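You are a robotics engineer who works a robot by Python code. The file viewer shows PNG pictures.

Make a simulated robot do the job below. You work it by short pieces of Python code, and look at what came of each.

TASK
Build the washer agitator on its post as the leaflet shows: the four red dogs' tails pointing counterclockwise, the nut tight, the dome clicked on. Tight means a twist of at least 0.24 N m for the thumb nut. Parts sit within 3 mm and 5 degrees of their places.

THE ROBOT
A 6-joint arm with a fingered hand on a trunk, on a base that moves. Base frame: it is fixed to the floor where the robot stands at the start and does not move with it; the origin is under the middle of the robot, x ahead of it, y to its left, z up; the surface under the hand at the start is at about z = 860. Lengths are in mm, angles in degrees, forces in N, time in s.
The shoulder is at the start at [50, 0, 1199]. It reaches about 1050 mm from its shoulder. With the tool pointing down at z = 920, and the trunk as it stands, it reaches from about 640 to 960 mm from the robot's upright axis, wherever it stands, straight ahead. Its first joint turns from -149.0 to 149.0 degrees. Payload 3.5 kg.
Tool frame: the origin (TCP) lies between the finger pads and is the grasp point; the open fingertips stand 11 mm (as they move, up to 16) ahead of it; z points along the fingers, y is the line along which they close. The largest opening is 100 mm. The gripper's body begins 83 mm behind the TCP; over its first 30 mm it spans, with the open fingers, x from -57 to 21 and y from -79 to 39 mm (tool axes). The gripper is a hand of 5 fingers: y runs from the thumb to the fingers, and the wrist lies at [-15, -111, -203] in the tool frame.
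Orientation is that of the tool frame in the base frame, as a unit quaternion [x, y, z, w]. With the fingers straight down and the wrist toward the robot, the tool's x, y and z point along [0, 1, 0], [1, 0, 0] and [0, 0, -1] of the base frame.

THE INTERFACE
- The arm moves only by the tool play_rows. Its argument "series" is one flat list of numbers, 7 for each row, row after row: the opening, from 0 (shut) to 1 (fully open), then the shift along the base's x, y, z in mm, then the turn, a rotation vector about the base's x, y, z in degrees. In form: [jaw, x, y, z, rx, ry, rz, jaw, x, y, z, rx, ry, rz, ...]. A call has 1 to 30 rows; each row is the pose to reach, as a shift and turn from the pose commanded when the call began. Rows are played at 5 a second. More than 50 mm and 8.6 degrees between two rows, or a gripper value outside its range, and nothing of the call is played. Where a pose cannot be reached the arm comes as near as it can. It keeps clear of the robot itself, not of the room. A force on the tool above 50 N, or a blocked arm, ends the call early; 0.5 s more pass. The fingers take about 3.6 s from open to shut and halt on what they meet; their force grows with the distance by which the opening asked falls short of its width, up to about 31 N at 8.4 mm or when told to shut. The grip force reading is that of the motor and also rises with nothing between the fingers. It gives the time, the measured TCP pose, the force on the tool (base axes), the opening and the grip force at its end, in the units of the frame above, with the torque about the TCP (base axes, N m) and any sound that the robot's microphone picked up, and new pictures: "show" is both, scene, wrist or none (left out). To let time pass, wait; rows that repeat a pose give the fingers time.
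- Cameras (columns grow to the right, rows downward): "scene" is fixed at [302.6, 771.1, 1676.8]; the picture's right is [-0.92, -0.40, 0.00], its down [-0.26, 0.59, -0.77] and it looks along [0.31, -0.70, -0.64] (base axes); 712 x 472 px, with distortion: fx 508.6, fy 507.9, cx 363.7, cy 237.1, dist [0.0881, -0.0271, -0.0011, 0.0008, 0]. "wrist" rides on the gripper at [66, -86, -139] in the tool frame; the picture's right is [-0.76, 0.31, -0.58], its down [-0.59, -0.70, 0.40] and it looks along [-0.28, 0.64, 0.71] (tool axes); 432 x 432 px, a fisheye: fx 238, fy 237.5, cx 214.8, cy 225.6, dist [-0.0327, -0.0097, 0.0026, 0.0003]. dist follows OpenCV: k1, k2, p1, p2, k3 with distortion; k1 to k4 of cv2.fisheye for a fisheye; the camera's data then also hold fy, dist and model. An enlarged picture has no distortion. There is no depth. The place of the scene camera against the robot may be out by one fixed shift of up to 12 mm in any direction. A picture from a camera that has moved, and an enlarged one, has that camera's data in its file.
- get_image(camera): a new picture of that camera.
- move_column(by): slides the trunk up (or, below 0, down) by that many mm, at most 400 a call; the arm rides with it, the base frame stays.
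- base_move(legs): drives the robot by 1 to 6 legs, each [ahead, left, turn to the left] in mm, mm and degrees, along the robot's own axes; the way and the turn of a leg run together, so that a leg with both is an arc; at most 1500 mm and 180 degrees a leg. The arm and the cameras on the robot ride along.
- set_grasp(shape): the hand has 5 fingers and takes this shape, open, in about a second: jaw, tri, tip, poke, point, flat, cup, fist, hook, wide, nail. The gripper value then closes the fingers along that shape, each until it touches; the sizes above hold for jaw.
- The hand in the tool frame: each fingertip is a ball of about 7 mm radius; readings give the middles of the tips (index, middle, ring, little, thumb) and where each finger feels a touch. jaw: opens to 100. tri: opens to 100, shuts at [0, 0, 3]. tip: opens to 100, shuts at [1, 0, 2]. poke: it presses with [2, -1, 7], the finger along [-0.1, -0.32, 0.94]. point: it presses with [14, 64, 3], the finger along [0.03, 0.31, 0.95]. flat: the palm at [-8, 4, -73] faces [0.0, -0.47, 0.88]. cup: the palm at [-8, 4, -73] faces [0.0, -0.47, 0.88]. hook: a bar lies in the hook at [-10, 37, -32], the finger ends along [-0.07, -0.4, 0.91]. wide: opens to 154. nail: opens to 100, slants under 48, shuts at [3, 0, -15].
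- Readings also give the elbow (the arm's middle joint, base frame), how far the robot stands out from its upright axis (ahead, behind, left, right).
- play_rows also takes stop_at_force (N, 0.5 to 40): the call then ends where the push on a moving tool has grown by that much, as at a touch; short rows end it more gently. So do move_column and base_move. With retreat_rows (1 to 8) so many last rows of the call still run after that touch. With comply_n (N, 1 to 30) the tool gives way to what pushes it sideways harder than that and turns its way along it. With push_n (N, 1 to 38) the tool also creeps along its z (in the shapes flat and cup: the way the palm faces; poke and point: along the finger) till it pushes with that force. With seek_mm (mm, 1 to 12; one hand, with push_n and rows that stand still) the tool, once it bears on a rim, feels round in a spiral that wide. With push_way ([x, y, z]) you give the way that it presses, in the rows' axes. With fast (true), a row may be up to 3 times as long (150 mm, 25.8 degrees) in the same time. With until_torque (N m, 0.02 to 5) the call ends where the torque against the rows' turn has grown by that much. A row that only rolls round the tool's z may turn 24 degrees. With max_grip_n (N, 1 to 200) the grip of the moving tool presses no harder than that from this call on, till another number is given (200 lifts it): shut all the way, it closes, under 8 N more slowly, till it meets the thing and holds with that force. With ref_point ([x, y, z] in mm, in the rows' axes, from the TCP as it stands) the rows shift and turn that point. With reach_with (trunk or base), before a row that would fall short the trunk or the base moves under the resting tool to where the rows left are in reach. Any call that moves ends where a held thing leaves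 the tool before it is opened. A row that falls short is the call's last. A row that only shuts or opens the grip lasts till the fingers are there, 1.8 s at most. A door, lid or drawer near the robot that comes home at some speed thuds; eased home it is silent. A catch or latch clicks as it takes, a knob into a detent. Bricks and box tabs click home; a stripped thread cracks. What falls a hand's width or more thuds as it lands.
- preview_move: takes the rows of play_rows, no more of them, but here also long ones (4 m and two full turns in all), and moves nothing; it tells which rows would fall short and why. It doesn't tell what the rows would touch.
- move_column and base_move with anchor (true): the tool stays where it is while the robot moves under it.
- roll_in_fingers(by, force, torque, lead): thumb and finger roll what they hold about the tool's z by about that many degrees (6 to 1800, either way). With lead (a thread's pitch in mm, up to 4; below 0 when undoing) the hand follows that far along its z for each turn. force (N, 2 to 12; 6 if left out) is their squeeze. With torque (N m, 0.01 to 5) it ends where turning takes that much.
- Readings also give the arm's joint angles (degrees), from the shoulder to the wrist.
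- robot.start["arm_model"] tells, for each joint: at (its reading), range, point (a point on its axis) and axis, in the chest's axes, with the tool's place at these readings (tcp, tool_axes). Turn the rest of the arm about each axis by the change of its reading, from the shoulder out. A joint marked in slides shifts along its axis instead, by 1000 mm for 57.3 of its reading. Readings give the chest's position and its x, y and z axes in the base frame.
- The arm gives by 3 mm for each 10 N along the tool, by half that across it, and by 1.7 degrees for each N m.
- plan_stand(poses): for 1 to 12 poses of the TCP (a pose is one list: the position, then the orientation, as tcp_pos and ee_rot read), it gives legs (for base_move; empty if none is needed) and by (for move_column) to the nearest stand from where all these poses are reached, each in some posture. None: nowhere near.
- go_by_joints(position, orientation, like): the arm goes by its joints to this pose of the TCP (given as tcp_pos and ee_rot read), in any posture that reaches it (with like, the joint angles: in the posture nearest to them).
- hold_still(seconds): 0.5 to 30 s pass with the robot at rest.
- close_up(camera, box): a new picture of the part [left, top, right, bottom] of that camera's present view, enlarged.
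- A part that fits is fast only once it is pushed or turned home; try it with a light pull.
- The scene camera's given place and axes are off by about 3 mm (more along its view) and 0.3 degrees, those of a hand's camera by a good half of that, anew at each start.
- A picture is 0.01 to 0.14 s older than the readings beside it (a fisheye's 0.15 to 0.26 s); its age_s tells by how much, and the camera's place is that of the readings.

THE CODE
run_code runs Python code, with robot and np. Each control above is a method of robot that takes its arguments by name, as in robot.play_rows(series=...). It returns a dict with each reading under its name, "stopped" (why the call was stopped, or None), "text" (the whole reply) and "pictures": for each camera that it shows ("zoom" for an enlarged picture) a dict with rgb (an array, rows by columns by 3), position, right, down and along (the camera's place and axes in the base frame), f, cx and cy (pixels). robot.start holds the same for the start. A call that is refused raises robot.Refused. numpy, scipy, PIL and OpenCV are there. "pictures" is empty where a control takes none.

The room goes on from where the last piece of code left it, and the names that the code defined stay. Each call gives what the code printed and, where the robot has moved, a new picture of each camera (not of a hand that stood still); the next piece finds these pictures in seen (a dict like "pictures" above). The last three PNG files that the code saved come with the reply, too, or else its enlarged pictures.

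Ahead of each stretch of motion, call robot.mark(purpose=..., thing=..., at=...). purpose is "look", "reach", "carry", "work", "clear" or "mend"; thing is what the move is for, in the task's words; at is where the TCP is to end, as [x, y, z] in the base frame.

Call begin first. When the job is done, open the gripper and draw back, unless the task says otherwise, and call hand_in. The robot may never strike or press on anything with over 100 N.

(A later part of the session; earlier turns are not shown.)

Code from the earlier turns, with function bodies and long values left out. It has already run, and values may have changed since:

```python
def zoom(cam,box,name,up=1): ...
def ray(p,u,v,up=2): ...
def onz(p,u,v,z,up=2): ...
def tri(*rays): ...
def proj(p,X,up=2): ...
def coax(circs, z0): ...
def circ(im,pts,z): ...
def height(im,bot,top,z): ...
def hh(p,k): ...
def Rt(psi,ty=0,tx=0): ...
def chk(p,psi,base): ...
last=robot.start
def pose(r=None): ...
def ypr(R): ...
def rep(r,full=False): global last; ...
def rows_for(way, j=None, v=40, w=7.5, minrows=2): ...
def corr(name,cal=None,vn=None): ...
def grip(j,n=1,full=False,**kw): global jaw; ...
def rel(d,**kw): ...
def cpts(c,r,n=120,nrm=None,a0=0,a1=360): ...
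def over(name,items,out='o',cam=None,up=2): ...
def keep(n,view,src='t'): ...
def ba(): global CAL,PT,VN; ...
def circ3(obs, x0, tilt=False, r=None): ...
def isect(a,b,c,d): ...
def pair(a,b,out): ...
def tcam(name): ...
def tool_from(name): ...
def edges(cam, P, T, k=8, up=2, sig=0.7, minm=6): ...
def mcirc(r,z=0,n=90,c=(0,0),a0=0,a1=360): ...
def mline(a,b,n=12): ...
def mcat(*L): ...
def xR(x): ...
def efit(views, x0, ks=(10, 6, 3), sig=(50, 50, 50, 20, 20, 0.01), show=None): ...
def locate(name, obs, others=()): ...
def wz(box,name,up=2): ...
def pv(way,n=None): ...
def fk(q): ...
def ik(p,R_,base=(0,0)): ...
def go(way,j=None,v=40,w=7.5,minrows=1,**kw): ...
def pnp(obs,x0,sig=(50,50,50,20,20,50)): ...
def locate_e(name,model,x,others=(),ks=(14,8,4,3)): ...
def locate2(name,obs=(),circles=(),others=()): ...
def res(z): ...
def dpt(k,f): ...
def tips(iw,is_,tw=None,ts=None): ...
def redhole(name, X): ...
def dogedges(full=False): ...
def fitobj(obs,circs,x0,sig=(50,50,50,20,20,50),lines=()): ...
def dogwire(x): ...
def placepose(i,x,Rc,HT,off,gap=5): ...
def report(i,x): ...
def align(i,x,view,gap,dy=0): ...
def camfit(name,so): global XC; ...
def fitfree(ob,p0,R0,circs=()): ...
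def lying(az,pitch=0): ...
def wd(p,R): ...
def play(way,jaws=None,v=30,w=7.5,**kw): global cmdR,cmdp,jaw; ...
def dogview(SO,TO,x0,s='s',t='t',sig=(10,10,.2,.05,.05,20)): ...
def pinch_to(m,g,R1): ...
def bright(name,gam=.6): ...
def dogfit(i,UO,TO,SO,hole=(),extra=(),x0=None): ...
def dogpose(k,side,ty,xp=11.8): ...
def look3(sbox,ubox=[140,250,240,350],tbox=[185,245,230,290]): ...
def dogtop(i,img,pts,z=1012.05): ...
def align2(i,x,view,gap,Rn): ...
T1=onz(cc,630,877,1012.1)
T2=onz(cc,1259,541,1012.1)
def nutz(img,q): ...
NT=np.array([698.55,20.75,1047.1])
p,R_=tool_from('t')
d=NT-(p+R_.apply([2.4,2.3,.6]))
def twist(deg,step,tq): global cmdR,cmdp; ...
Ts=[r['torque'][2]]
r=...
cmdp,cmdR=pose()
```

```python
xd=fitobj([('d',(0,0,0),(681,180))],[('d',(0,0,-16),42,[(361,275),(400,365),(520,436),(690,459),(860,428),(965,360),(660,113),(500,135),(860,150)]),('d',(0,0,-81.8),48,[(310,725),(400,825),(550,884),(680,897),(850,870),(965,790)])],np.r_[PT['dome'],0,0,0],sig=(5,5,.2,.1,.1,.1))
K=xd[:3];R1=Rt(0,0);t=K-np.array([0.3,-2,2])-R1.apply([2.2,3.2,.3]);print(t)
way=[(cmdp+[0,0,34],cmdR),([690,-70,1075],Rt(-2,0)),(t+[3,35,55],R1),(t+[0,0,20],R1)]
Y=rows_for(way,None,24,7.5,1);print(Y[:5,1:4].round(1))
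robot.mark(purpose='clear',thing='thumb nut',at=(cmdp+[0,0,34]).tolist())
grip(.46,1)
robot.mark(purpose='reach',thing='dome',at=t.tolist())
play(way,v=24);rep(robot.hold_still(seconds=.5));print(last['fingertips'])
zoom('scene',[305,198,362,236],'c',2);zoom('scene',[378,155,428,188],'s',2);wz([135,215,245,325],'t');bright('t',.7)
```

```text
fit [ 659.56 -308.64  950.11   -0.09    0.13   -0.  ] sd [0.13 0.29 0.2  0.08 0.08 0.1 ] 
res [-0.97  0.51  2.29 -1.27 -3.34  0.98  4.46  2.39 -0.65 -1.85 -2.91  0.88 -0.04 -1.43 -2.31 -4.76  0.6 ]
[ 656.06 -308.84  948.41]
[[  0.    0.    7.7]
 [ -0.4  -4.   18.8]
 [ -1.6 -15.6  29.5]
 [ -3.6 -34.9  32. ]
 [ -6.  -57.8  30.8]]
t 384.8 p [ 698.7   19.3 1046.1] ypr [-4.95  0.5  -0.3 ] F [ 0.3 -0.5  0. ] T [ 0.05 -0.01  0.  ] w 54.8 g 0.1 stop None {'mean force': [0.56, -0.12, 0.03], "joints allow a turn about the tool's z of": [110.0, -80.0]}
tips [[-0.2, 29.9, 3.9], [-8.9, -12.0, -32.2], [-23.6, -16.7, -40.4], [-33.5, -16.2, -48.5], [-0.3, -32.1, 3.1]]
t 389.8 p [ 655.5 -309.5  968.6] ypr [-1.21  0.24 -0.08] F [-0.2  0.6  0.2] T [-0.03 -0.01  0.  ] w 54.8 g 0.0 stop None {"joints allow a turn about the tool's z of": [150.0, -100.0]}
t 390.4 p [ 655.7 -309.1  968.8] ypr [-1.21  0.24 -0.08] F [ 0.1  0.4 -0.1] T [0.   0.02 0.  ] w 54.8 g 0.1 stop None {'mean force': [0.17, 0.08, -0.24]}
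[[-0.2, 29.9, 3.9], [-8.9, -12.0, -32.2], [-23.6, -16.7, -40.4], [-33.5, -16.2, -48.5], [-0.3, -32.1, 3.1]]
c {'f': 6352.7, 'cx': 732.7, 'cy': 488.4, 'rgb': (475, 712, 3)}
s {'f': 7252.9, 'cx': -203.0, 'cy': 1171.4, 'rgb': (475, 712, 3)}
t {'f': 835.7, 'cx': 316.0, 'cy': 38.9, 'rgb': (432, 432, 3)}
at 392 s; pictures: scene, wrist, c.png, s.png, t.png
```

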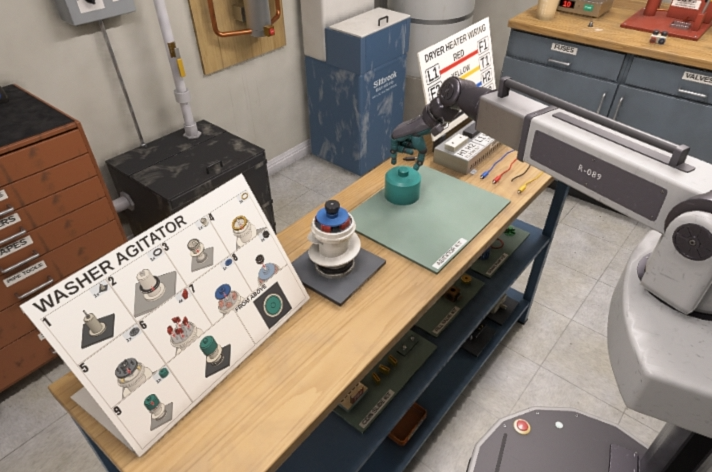

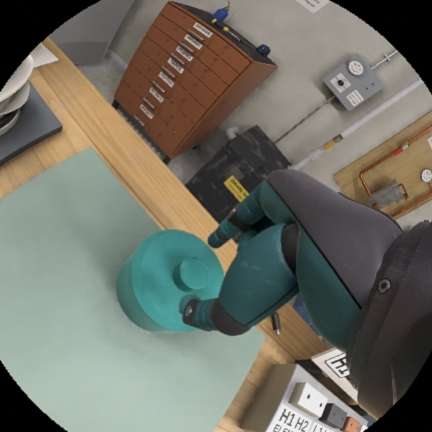

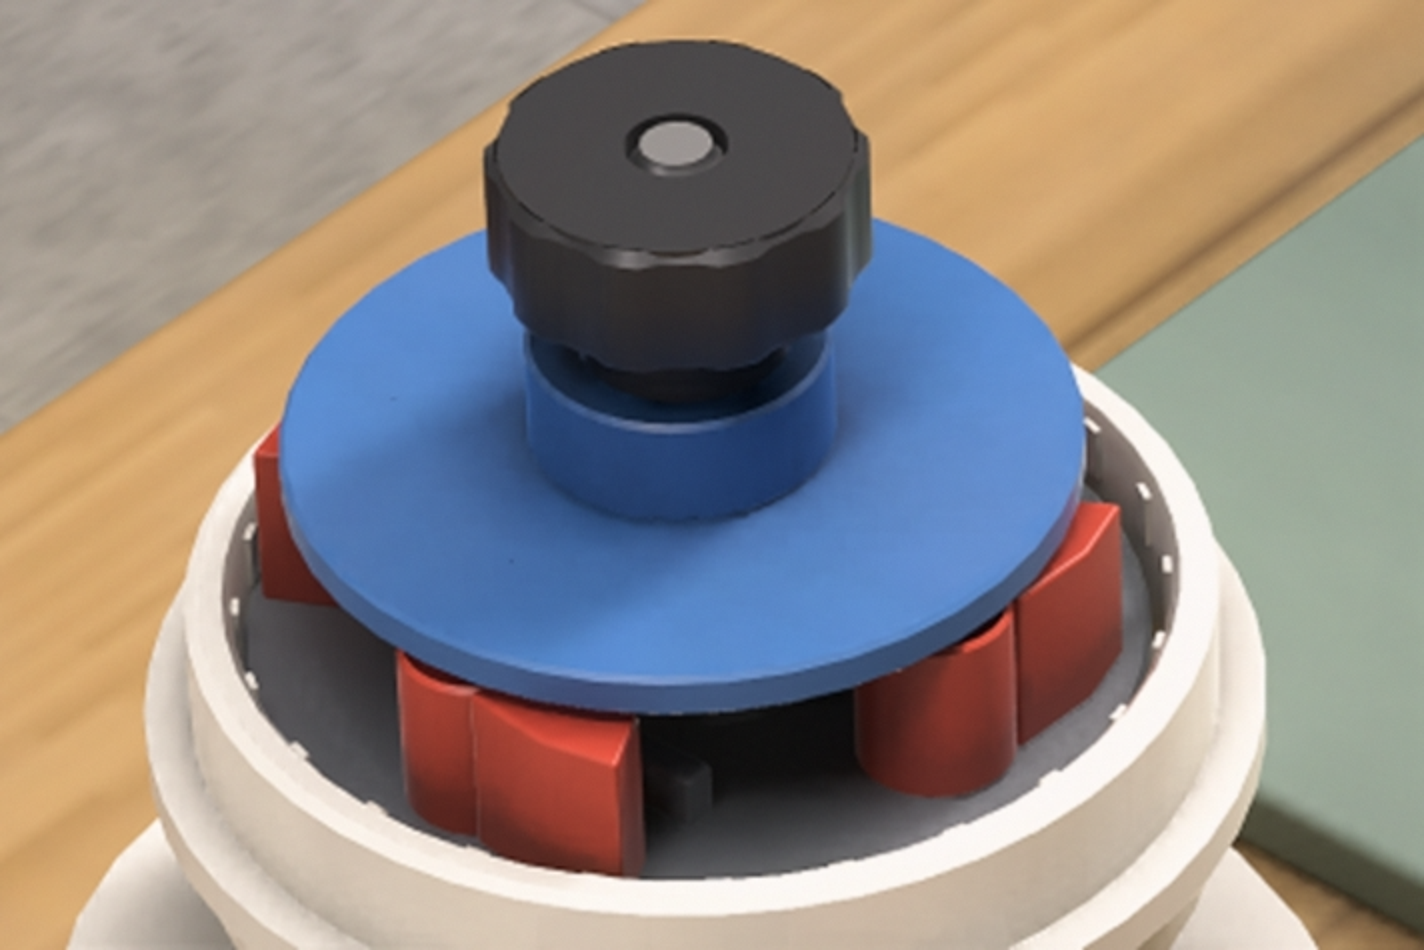

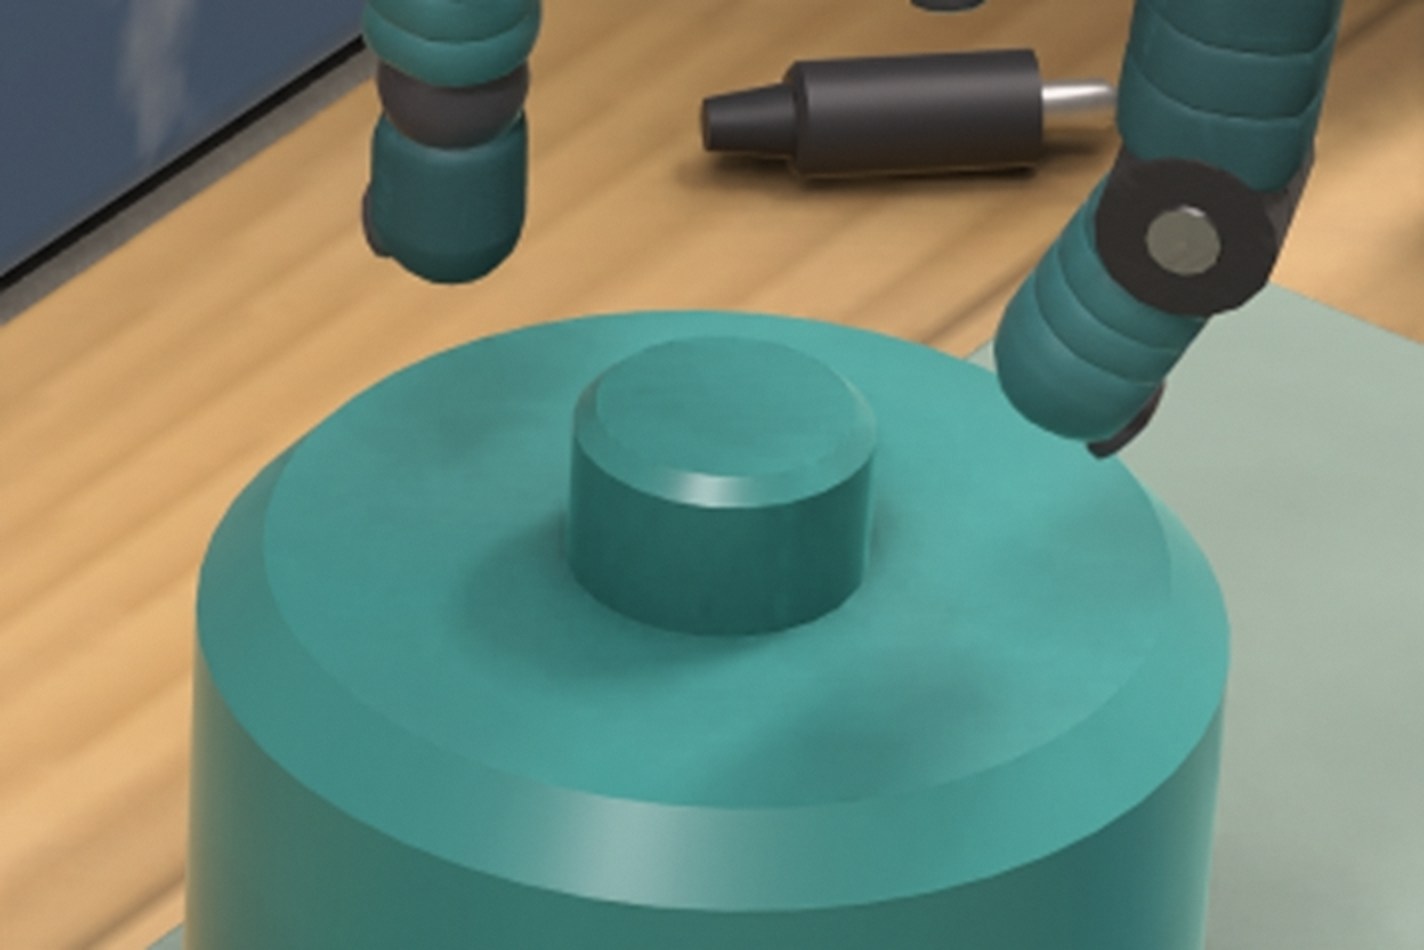

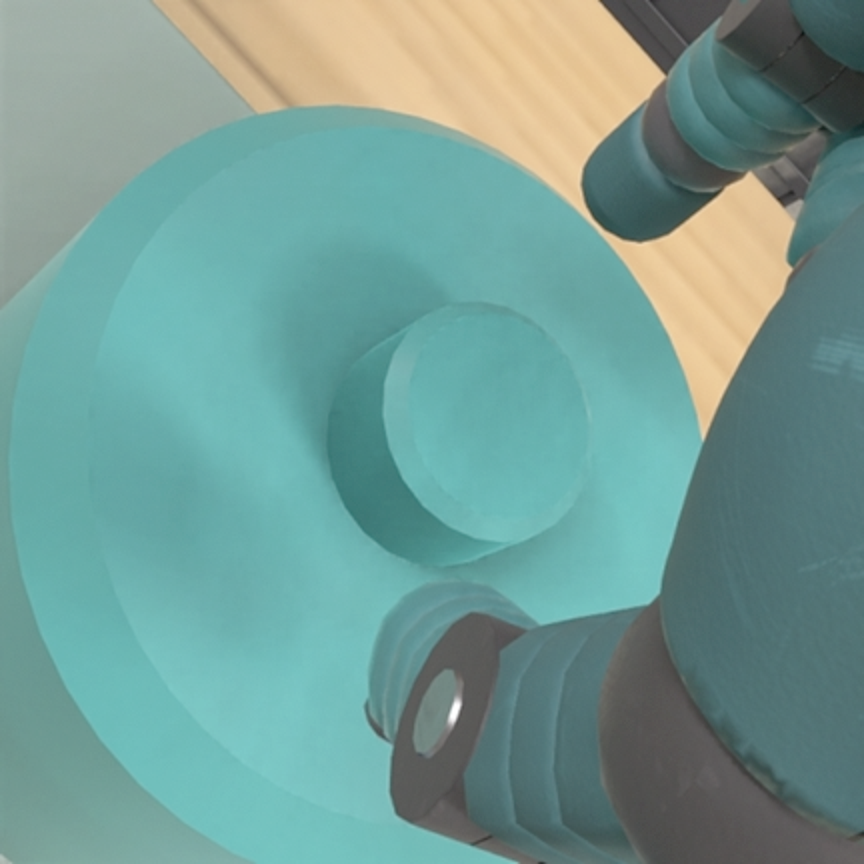

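```python
cmdR=Rt(-1.25,.15,-.05);R1=cmdR
locate2('t',[('t',K,(500,415))],[('t',K-[0,0,2],14,[(383,400),(395,465),(440,522),(505,543),(570,508),(592,440),(400,340),(465,302)]),('t',K-[0,0,16],14,[(327,440),(345,505),(400,557),(450,566)]),('t',K-[0,0,16],42,[(88,440),(130,270),(250,148),(350,126),(150,670)])])
m=tips((638,183),(449,206),(445,655),(1075,358));p,R_=tool_from('t');print('knob in tool',R_.inv().apply(K-p))
t=pinch_to(p+R_.apply([2.3,3.0,.0]),K,R1);print(t-cmdp)
cc=corr('c');print('rim',circ(cc,[(184,600),(215,735),(330,835),(500,895),(700,915),(900,885),(1080,805),(1190,690),(1219,570),(1170,455)],1001))
if np.linalg.norm((t-cmdp)[:2])<4 and abs(t[2]-cmdp[2]+20)<2.5:
    robot.mark(purpose='reach',thing='dome',at=t.tolist())
    go([(t+[0,0,12],R1),(t,R1)],v=8)
    grip(0,2,max_grip_n=16)
    zoom('scene',[378,158,428,191],'s',2);wz([135,215,245,325],'t');bright('t',.7)
```

```text
view [ 1.5   0.05  0.26 -0.12  0.02  0.04] [ 0.69 -1.66 -0.64 -0.08  0.33  0.35 -0.36 -0.8   0.34 -0.53 -0.84 -1.15 -0.8  -0.13 -1.62 -0.62  2.85  0.4   1.51]
OFF [-1.16 -1.05  2.07] [-1.27  0.33 -0.05]
I [ 686.71 -307.77  965.03] [ 0.1  -0.02  0.09] [ 2.79 31.74  5.5 ]
T [ 625.96 -306.15  965.69] [-0.32 -0.02 -0.11] [  3.06 -29.02   4.78]
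mid [ 656.34 -306.96  965.36] by PIN [ 657.37 -307.4   964.1 ]
knob in tool [ 1.23  4.61 20.38]
[  1.61  -0.99 -20.39]
rim [697.99  20.93  87.91   0.29]
t 393.5 p [ 657.9 -308.7  947.3] ypr [-1.21  0.24 -0.08] F [-0.3  0.1 -0.8] T [ 0.02 -0.02 -0.01] w 54.8 g 0.1 stop None {"joints allow a turn about the tool's z of": [160.0, -110.0]}
t 397.9 p [ 657.9 -308.7  947.5] ypr [-1.21  0.24 -0.08] F [ 0.2 -0.8 -0.3] T [ 0.01  0.   -0.01] w 30.1 g 16.2 stop None {'mean force': [-0.02, 0.01, 0.0], 'touch': [[0.4, 25.7, 2.0], None, None, None, [0.8, -0.8, 2.3]], "joints allow a turn about the tool's z of": [160.0, -110.0]}
tips [[0.8, 29.7, 4.0], [-8.9, -14.0, -36.5], [-23.7, -18.8, -49.1], [-31.9, -16.3, -58.8], [0.9, -6.0, 1.4]]
s {'f': 7252.9, 'cx': -203.0, 'cy': 1128.9, 'rgb': (475, 712, 3)}
t {'f': 835.7, 'cx': 316.0, 'cy': 38.9, 'rgb': (432, 432, 3)}
at 398 s; pictures: scene, wrist, s.png, t.png
```

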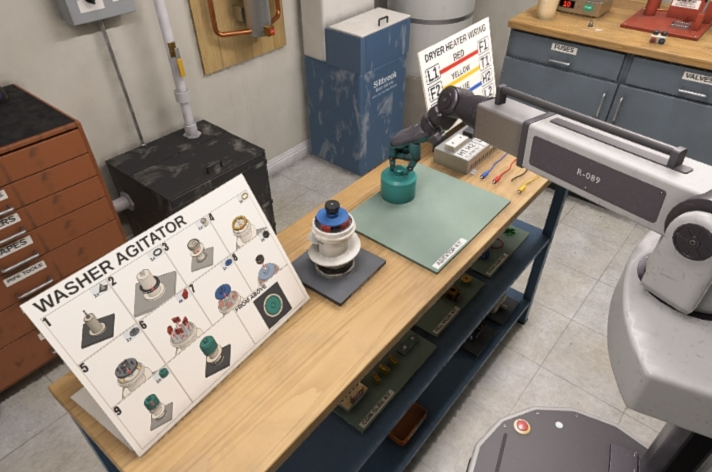

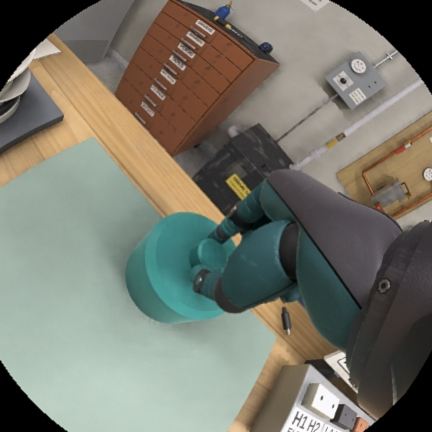

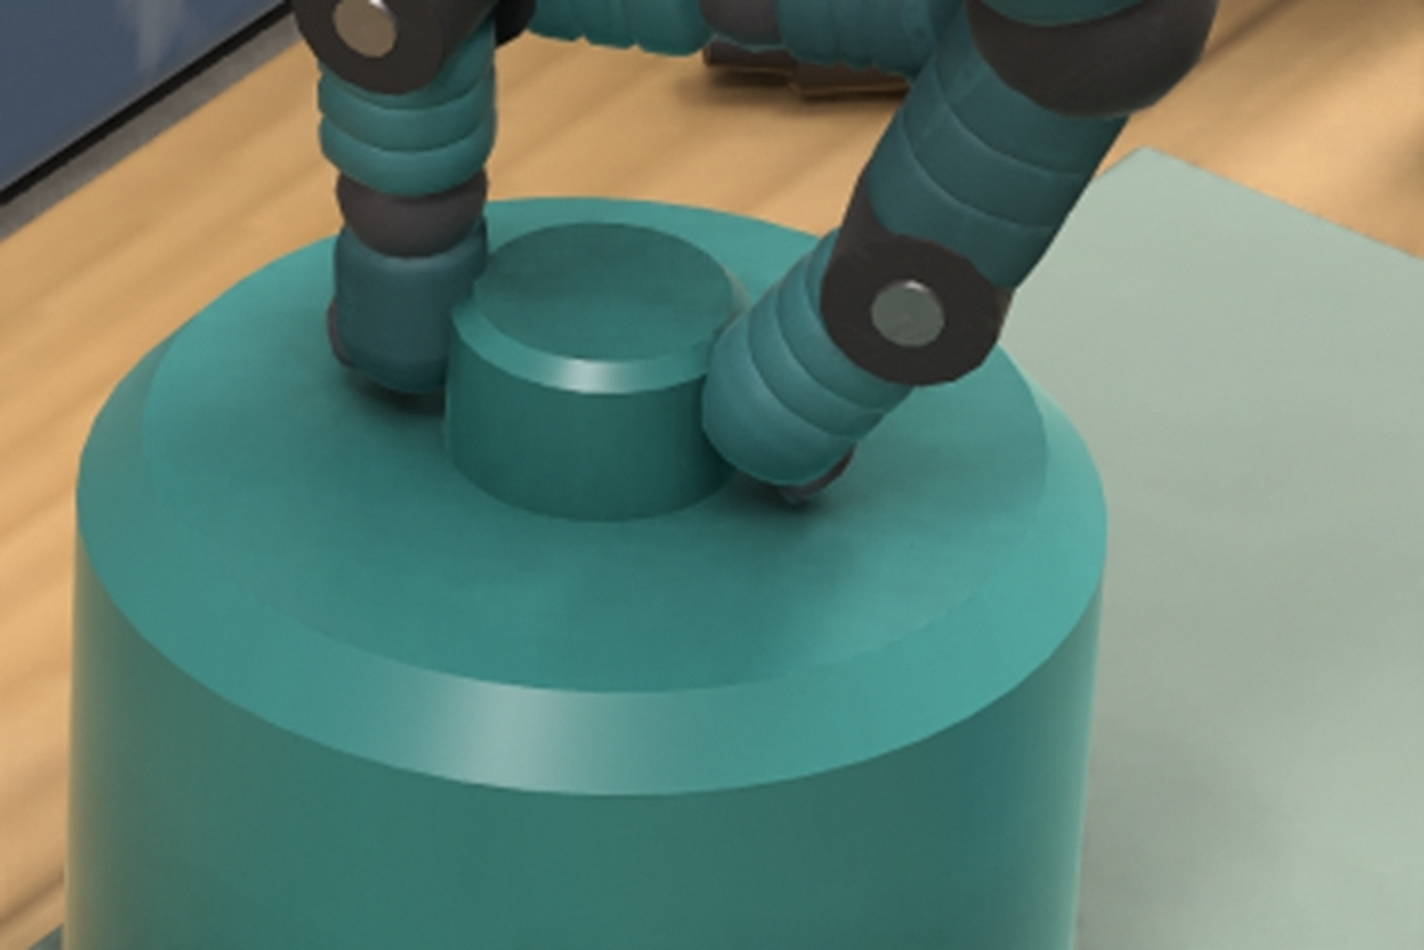

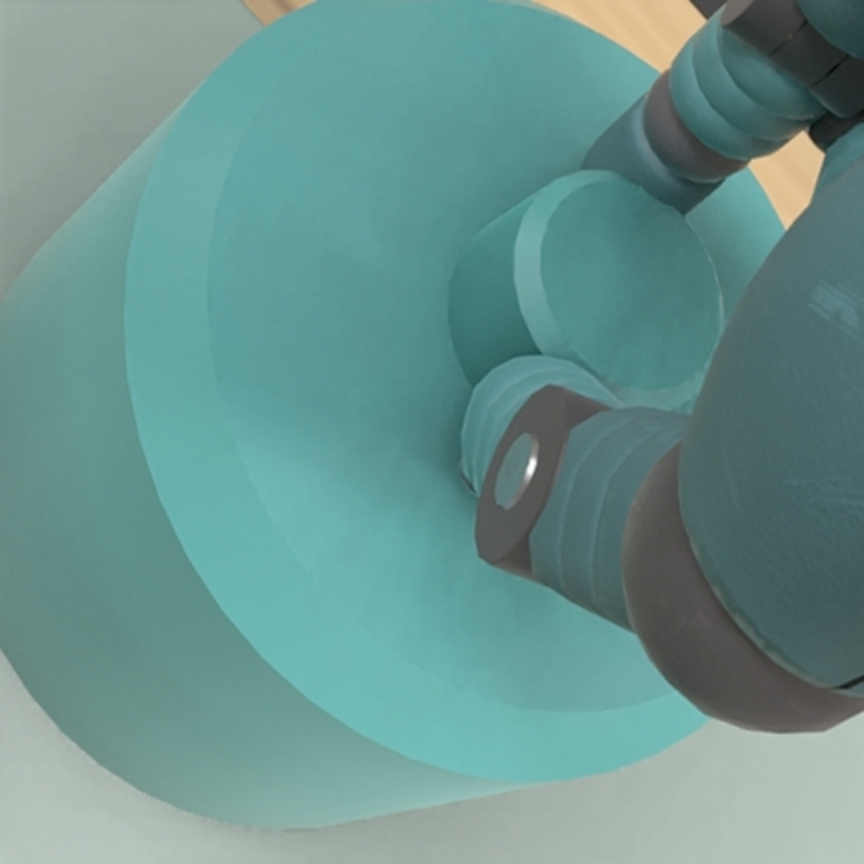

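```python
cs=corr('s');K2=onz(cs,604,291,950.1)
locate2('t',[('t',K2,(631,283))],[('t',K2-[0,0,2],14,[(514,265),(530,335),(530,205),(600,170)]),('t',K2-[0,0,22],48,[(124,310),(160,500),(280,675),(420,762),(560,781),(175,105)])])
p,R_=tool_from('t');HK=R_.inv().apply(K2-p);print('HK',HK,p-cmdp)
RIM2=np.array([698.2,20.9,1002.])
t=RIM2+[0,0,81.8+22]-np.array([0,-.3,1.5])-cmdR.apply(HK);print(t)
way=[(cmdp+[0,0,60],cmdR),([672,-180,1130],cmdR),(t+[0,-60,42],cmdR),(t+[0,0,40],cmdR),(t,cmdR)]
Y=rows_for(way,None,22,7.5,1);print((Y[-10:,1:4]+cmdp-t).round(1))
robot.mark(purpose='carry',thing='dome',at=(t-[0,0,34]).tolist())
play(way,v=22);rep(robot.hold_still(seconds=.5));print(last['fingertips'])
def lookd():
    zoom('scene',[285,172,380,240],'s',2);wz([105,195,255,345],'t');bright('t',.7)
lookd()
```

```text
view [ 1.47 -0.7  -0.14 -0.17 -0.08  0.01] [ 0.92 -0.45 -1.66 -0.63 -1.36 -0.89 -0.71  0.09  0.27 -0.01 -0.69  3.16]
HK [ 2.08 14.38 -1.42] [-0.72 -1.03  0.61]
[ 683.78   19.44 1102.86]
[[  -6.2 -133.6   34.2]
 [  -4.4 -112.    36.5]
 [  -2.6  -90.4   38.8]
 [  -1.1  -68.8   40.5]
 [  -0.2  -47.1   41.2]
 [   0.   -25.4   40.8]
 [   0.    -9.7   34.3]
 [   0.    -1.2   20.6]
 [   0.     0.     7.3]
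 [   0.     0.     0. ]]
t 403.8 p [ 682.7   18.9 1104. ] ypr [-0.65  0.4   0.25] F [-0.2 -0.1 -1.3] T [ 0.02  0.02 -0.04] w 27.4 g 16.2 stop None {'touch': [[0.2, 25.5, 1.8], None, None, None, [1.4, -1.3, 2.2]], "joints allow a turn about the tool's z of": [100.0, -60.0]}
t 404.4 p [ 682.7   19.  1104. ] ypr [-0.65  0.4   0.25] F [ 0.1 -0.4 -0.9] T [-0.03  0.02 -0.03] w 27.4 g 15.7 stop None {'mean force': [0.06, 0.14, -0.53], 'touch': [[0.4, 26.6, 2.5], None, None, None, [1.1, -1.0, 2.4]]}
[[0.8, 29.7, 4.0], [-7.5, -15.4, -48.9], [-23.0, -20.3, -55.4], [-32.3, -17.1, -63.4], [0.9, -6.0, 1.4]]
s {'f': 3551.6, 'cx': 573.3, 'cy': 454.0, 'rgb': (475, 712, 3)}
t {'f': 572.1, 'cx': 322.8, 'cy': 80.5, 'rgb': (432, 432, 3)}
at 404 s; pictures: scene, wrist, s.png, t.png
```

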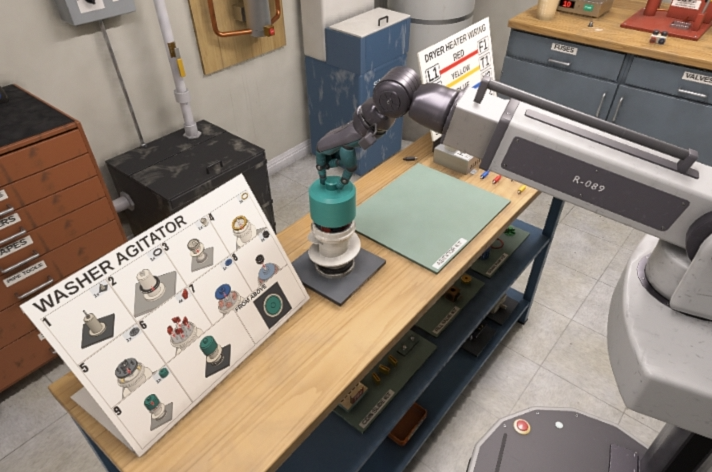

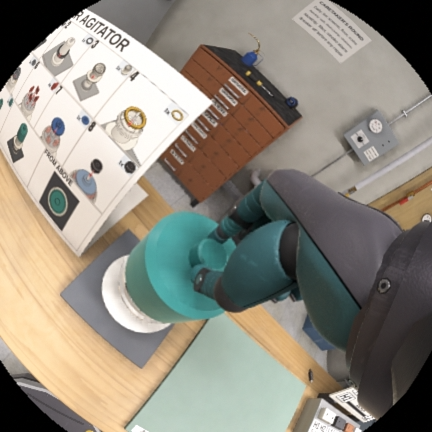

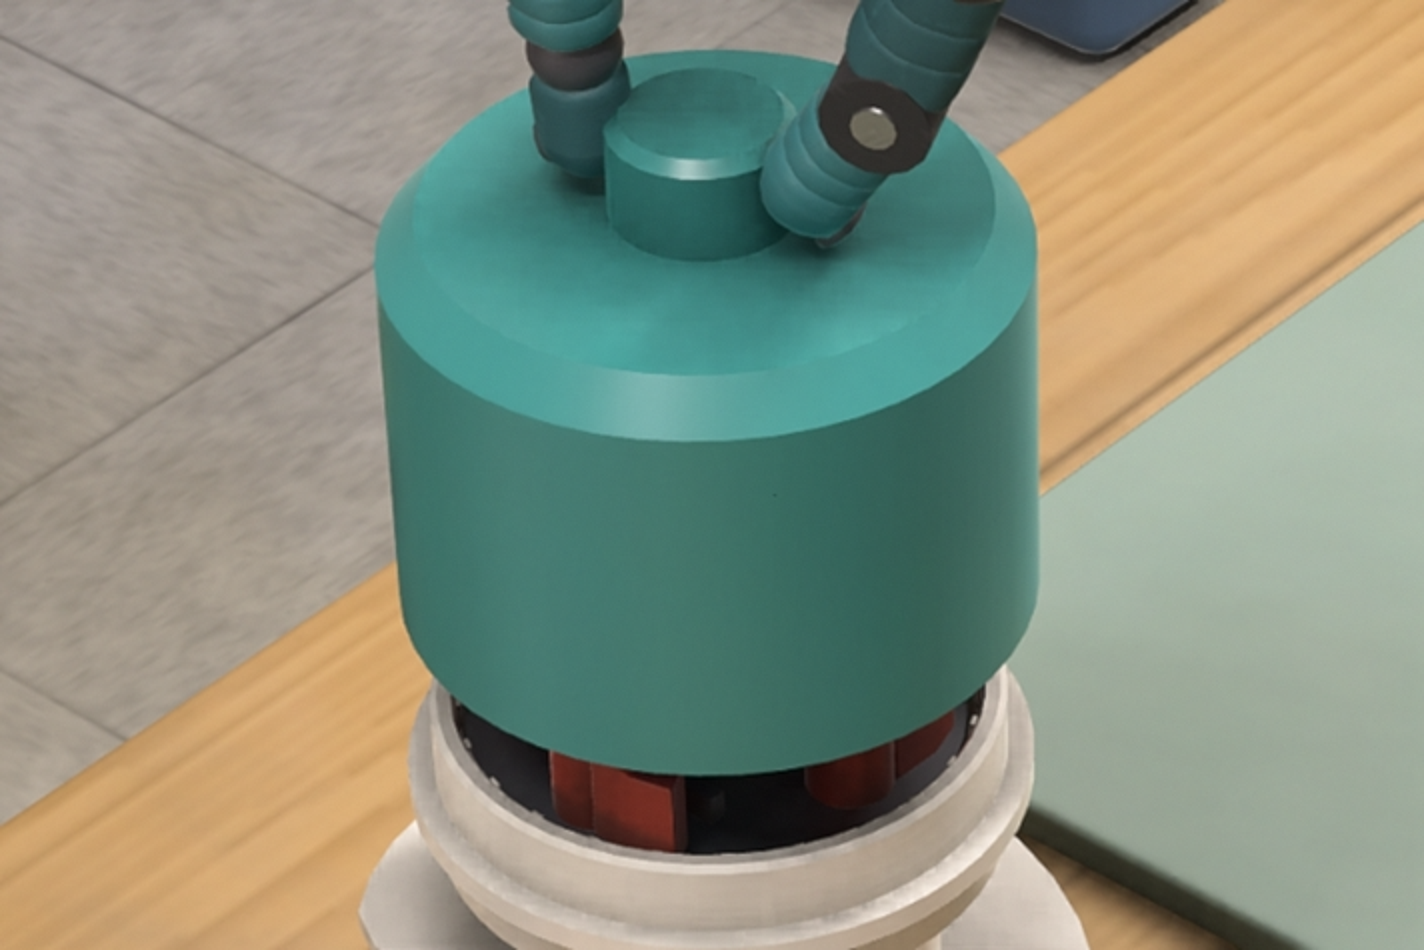

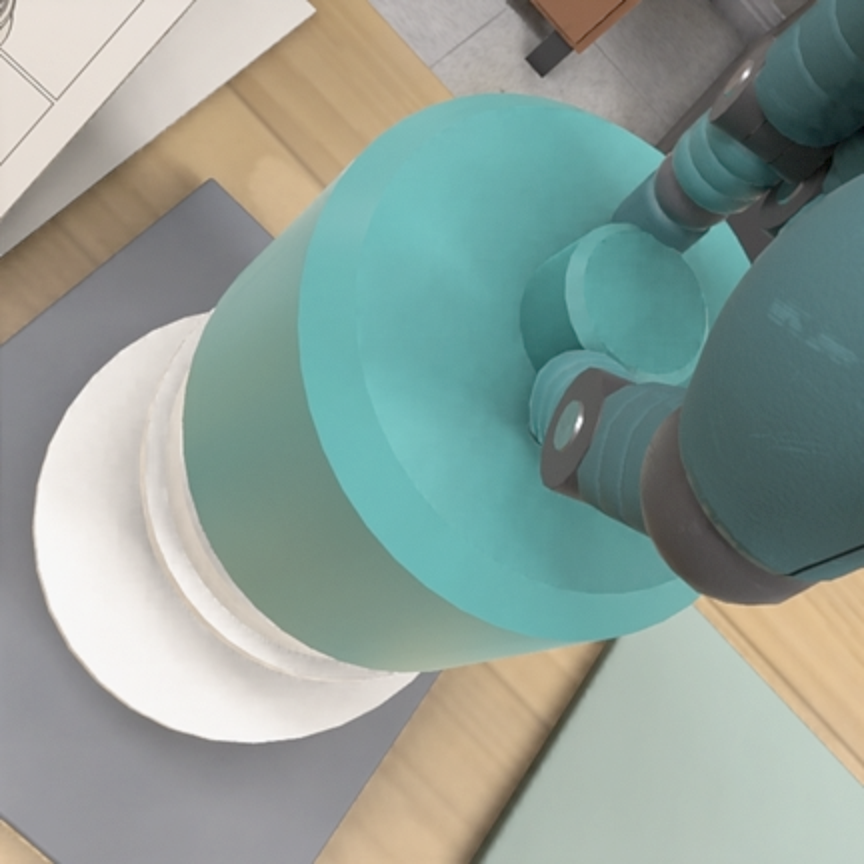

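```python
ca=corr('a');print('collar',circ(ca,[(384,160),(420,262),(520,325),(690,358),(860,318),(960,245),(992,150)],986.5),circ(ca,[(420,225),(520,302),(690,336),(860,297),(960,215)],990))
locate2('t',[],[('t',RIM2-[0,0,15.5],48,[(141,480),(150,545),(190,610),(250,658),(310,678),(165,375)])])
x=fitobj([('s',(0,0,0),(699,113)),('t',(0,0,0),(645,301))],[('s',(0,0,-22),48,[(375,262),(410,338),(520,410),(700,441),(880,410),(1000,332),(1037,250)]),('s',(0,0,-81.8),48,[(403,615),(450,695),(550,750),(700,775),(880,747),(985,686),(1035,610)]),('t',(0,0,-22),48,[(298,320),(320,440),(390,550),(480,618),(590,641),(335,180),(420,110),(495,93)]),('t',(0,0,-81.8),48,[(183,420),(200,520),(250,605),(330,658),(400,672),(200,340)])],np.r_[RIM2+[0,0,104],0,0,0],sig=(9,9,9,10,10,.1))
print('top',x[:3]-RIM2,'bottom',x[:3]+xR(x).apply([0,0,-81.8])-RIM2);p,R_=tool_from('t');print('HK',R_.inv().apply(x[:3]-p),'OFF',p-cmdp)
W_=[xR(x).apply(cpts((0,0,z),r,90))+x[:3] for z,r in((-22,48),(-81.8,48))]+[cpts(RIM2-[0,0,15.5],48,90),cpts(RIM2-[0,0,1],44,90)]
over('s',W_,'o');over('t',W_,'o2')
```

```text
collar [697.91  20.59  95.89   0.32] [696.61  21.8   91.     0.21]
view [ 0.24  0.21  1.22  0.02 -0.04  0.01] [-0.33  3.    0.3  -0.74 -1.43 -2.16]
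fit [ 696.77   20.98 1105.49    0.44    0.14    0.  ] sd [0.11 0.14 0.16 0.14 0.11 0.1 ] 
res [ 1.53  1.93 -2.44  1.34  2.92  4.25  0.72 -2.71 -3.52 -0.53  1.43  2.05 -1.09 -0.11 -0.1  -1.8  -1.43  0.24  0.71  1.06  2.72  1.32  0.32 -3.15
 -0.48 -0.32  0.06  0.89 -1.78  0.2   1.63 -0.34]
top [ -1.43   0.08 103.49] bottom [-1.63  0.7  21.7 ]
HK [ 1.73 15.09  0.28] OFF [-2.13  0.04  2.92]
at 404 s; pictures: o.png, o2.png
```

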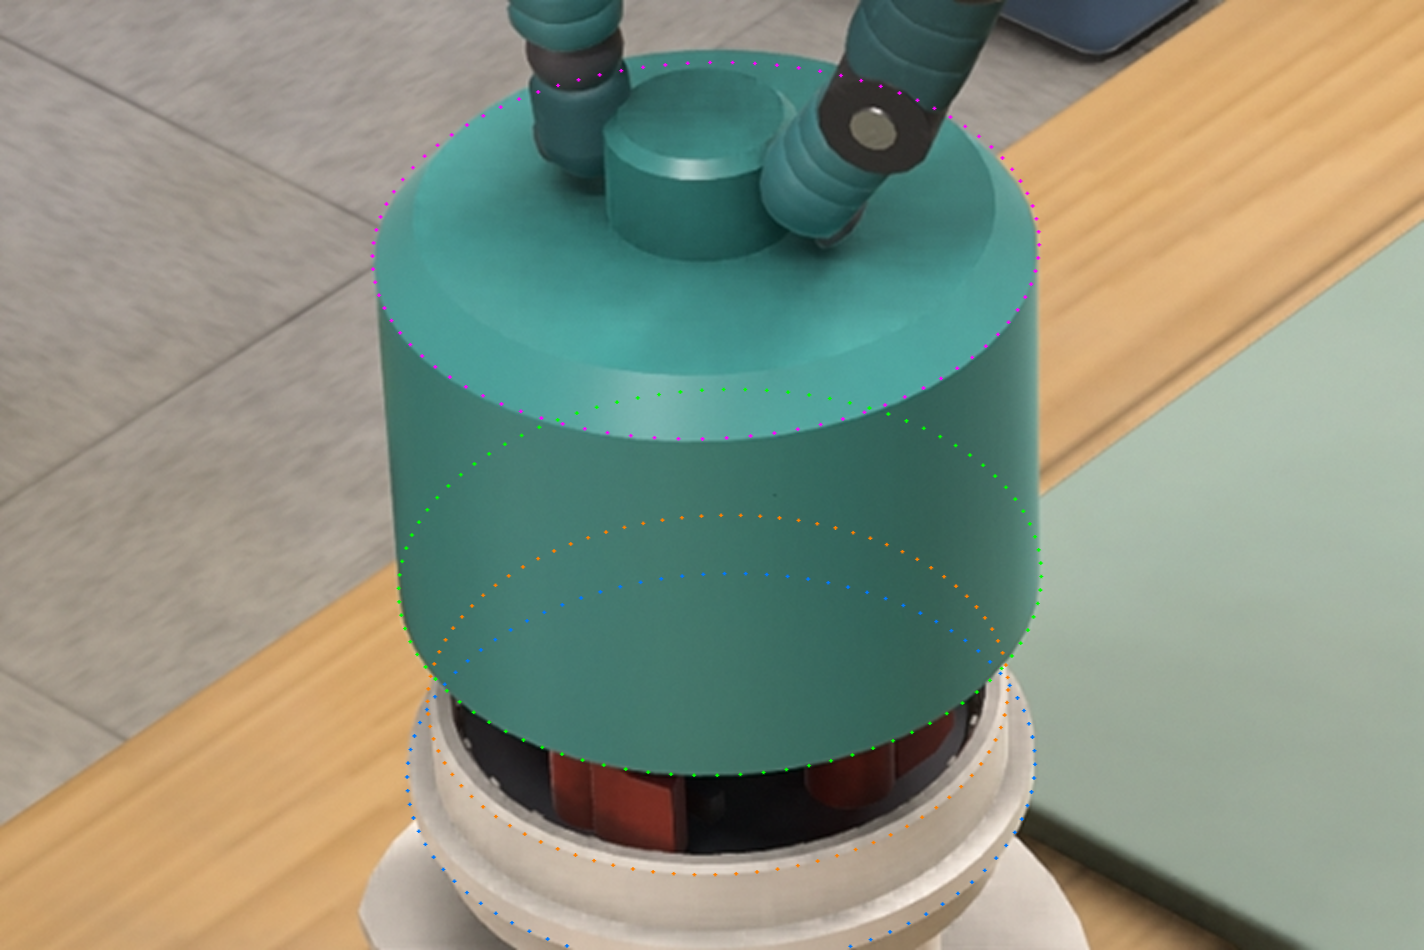

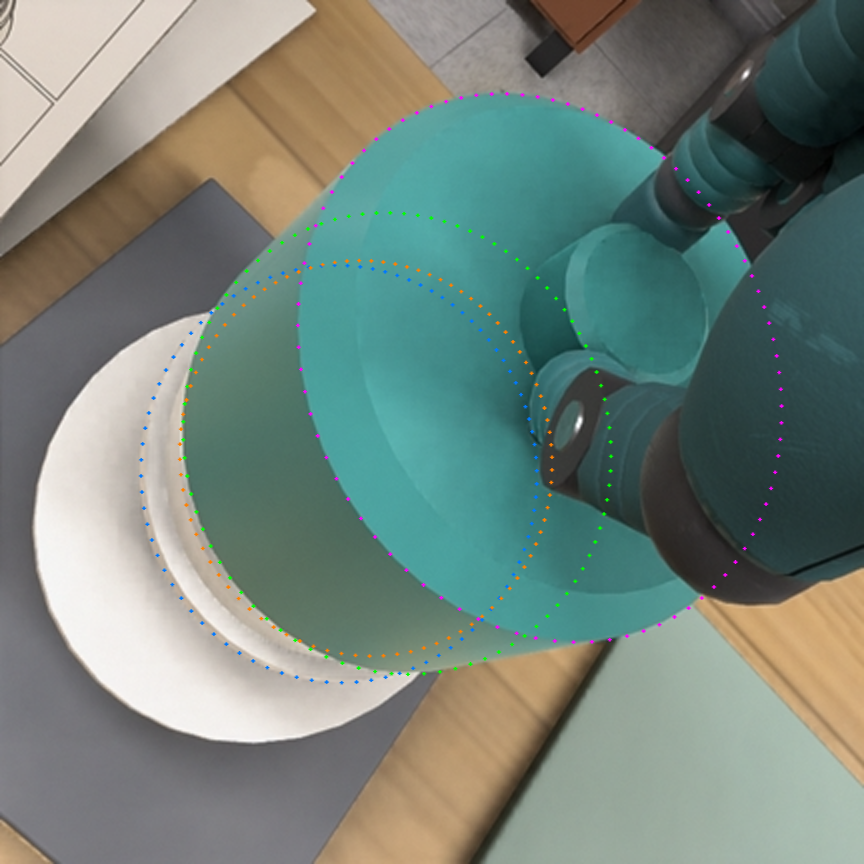

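```python
t0=cmdp.copy();p0=pose()[0]
go([(cmdp+[1.7,-1.3,-10],cmdR),(cmdp+[1.5,-1.3,-35],cmdR)],v=3,stop_at_force=4);print(pose()[0]-p0,last['fingertips'])
lookd()
```

```text
t 407.9 p [ 684.7   18.8 1069.5] ypr [-0.65  0.4   0.25] F [0.3 0.2 2.1] T [0.01 0.01 0.03] w 26.3 g 16.5 stop stopped in row 14: the force on the tool changed by as much as was asked; the commanded pose now lies on the row's line, as far along as the tool got {'touch': [[0.9, 26.8, 1.9], None, None, None, [0.8, -0.7, 3.1]], "joints allow a turn about the tool's z of": [110.0, -70.0], 'stopped in row 14': "the force on the tool changed by as much as was asked; the commanded pose now lies on the row's line, as far along as the tool got"}
[  2.   -0.2 -34.5] [[0.8, 29.7, 4.0], [-7.5, -15.4, -48.9], [-23.0, -20.3, -55.4], [-32.3, -17.1, -63.4], [0.6, -6.1, 3.2]]
s {'f': 3551.6, 'cx': 573.3, 'cy': 454.0, 'rgb': (475, 712, 3)}
t {'f': 572.1, 'cx': 322.8, 'cy': 80.5, 'rgb': (432, 432, 3)}
at 408 s; pictures: scene, wrist, s.png, t.png
```

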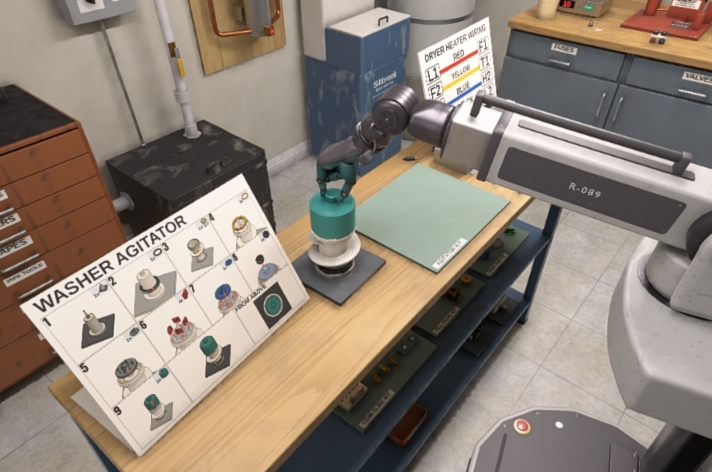

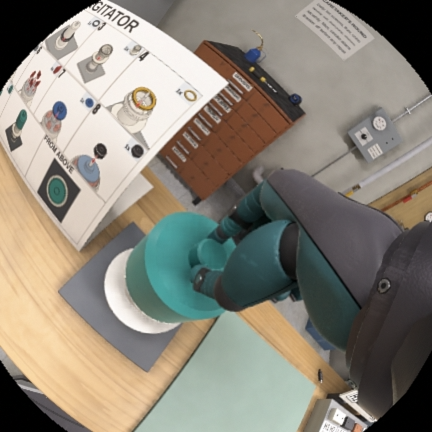

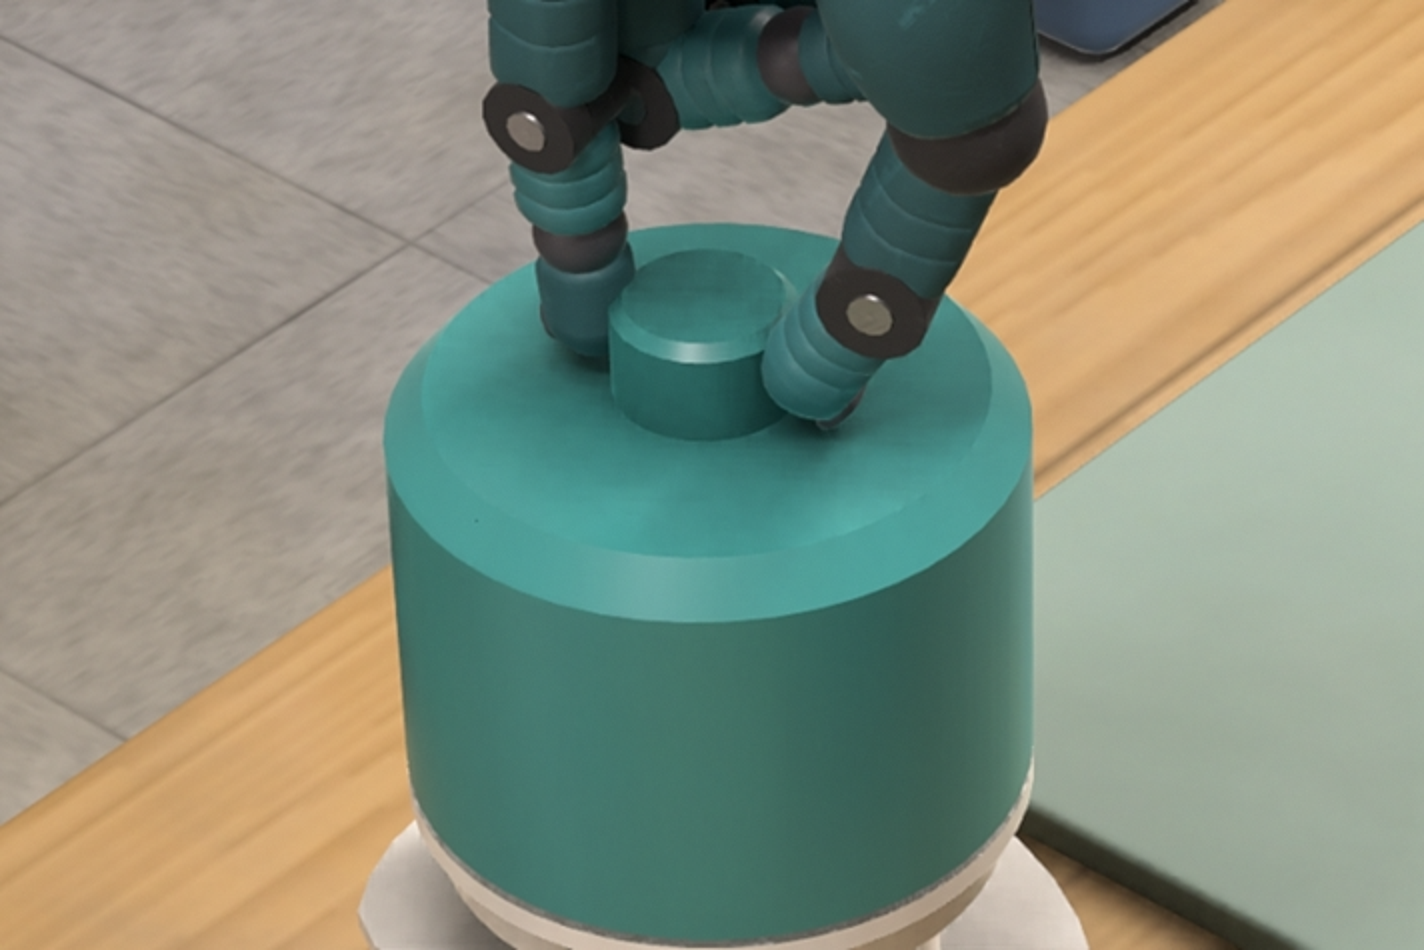

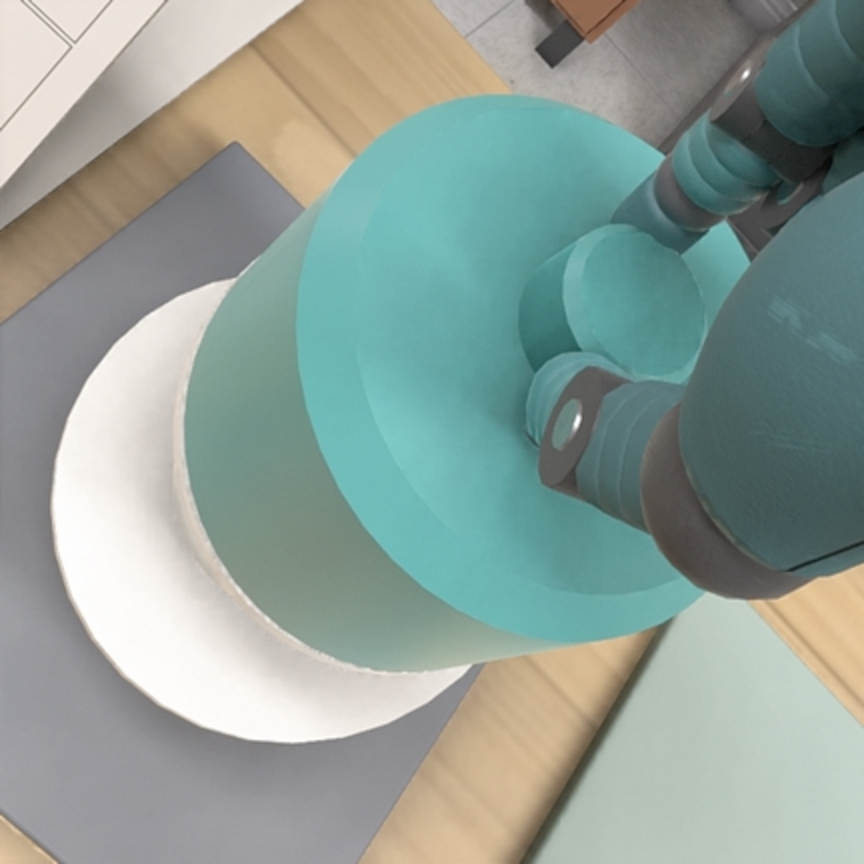

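```python
zoom('scene',[305,218,362,256],'c0',2)
robot.mark(purpose='work',thing='dome',at=(cmdp-[0,0,2]).tolist())
r=go((cmdp+[0,0,-10],cmdR),v=1.5,stop_at_force=20,full=True)
zoom('scene',[305,218,362,256],'c',2);zoom('scene',[285,172,380,240],'s',2);
```

```text
c0 {'f': 6339.4, 'cx': 731.9, 'cy': 238.8, 'rgb': (475, 712, 3)}
t: 409.9
tcp_pos: [684.9, 19.7, 1068.3]
ee_rot: [0.711, 0.703, 0.004, -0.001]
ft_force: [-2.5, 1.9, 16.5]
torque: [0.07, -0.09, 0.03]
width: 26.9
grasp_force: 15.9
shape: tip
fingertips: [[0.7, 31.9, 4.3], [-7.5, -15.4, -48.9], [-23.0, -20.3, -55.4], [-32.3, -17.1, -63.4], [1.7, -5.4, 2.1]]
touch: [[0.9, 26.4, 2.3], -, -, -, [2.1, -2.2, 4.3]]
joint angles: [-0.3, 97.6, 0.0, 2.8, -0.1, -60.5, 1.2]
elbow: [474.9, 1.8, 1257.3]
joints allow a turn about the tool's z of: [110.0, -70.0]
trunk travel left (down, up): [-694.0, 16.0]
robot x, y, heading: [3.4, -0.9, 0.0]
stands out: [727.0, 313.0, 310.0, 310.0]
chest position: [-1.8, 1.5, 1199.4]
chest axes: [[1.0, 0.0, 0.0022], [0.0, 1.0, -0.0008], [-0.0022, 0.0008, 1.0]]
heard: snap
ypr [-0.65  0.41 -0.24]
c {'f': 6339.4, 'cx': 731.9, 'cy': 238.8, 'rgb': (475, 712, 3)}
s {'f': 3551.6, 'cx': 573.3, 'cy': 454.0, 'rgb': (475, 712, 3)}
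at 410 s; pictures: scene, wrist, c0.png, c.png, s.png
```

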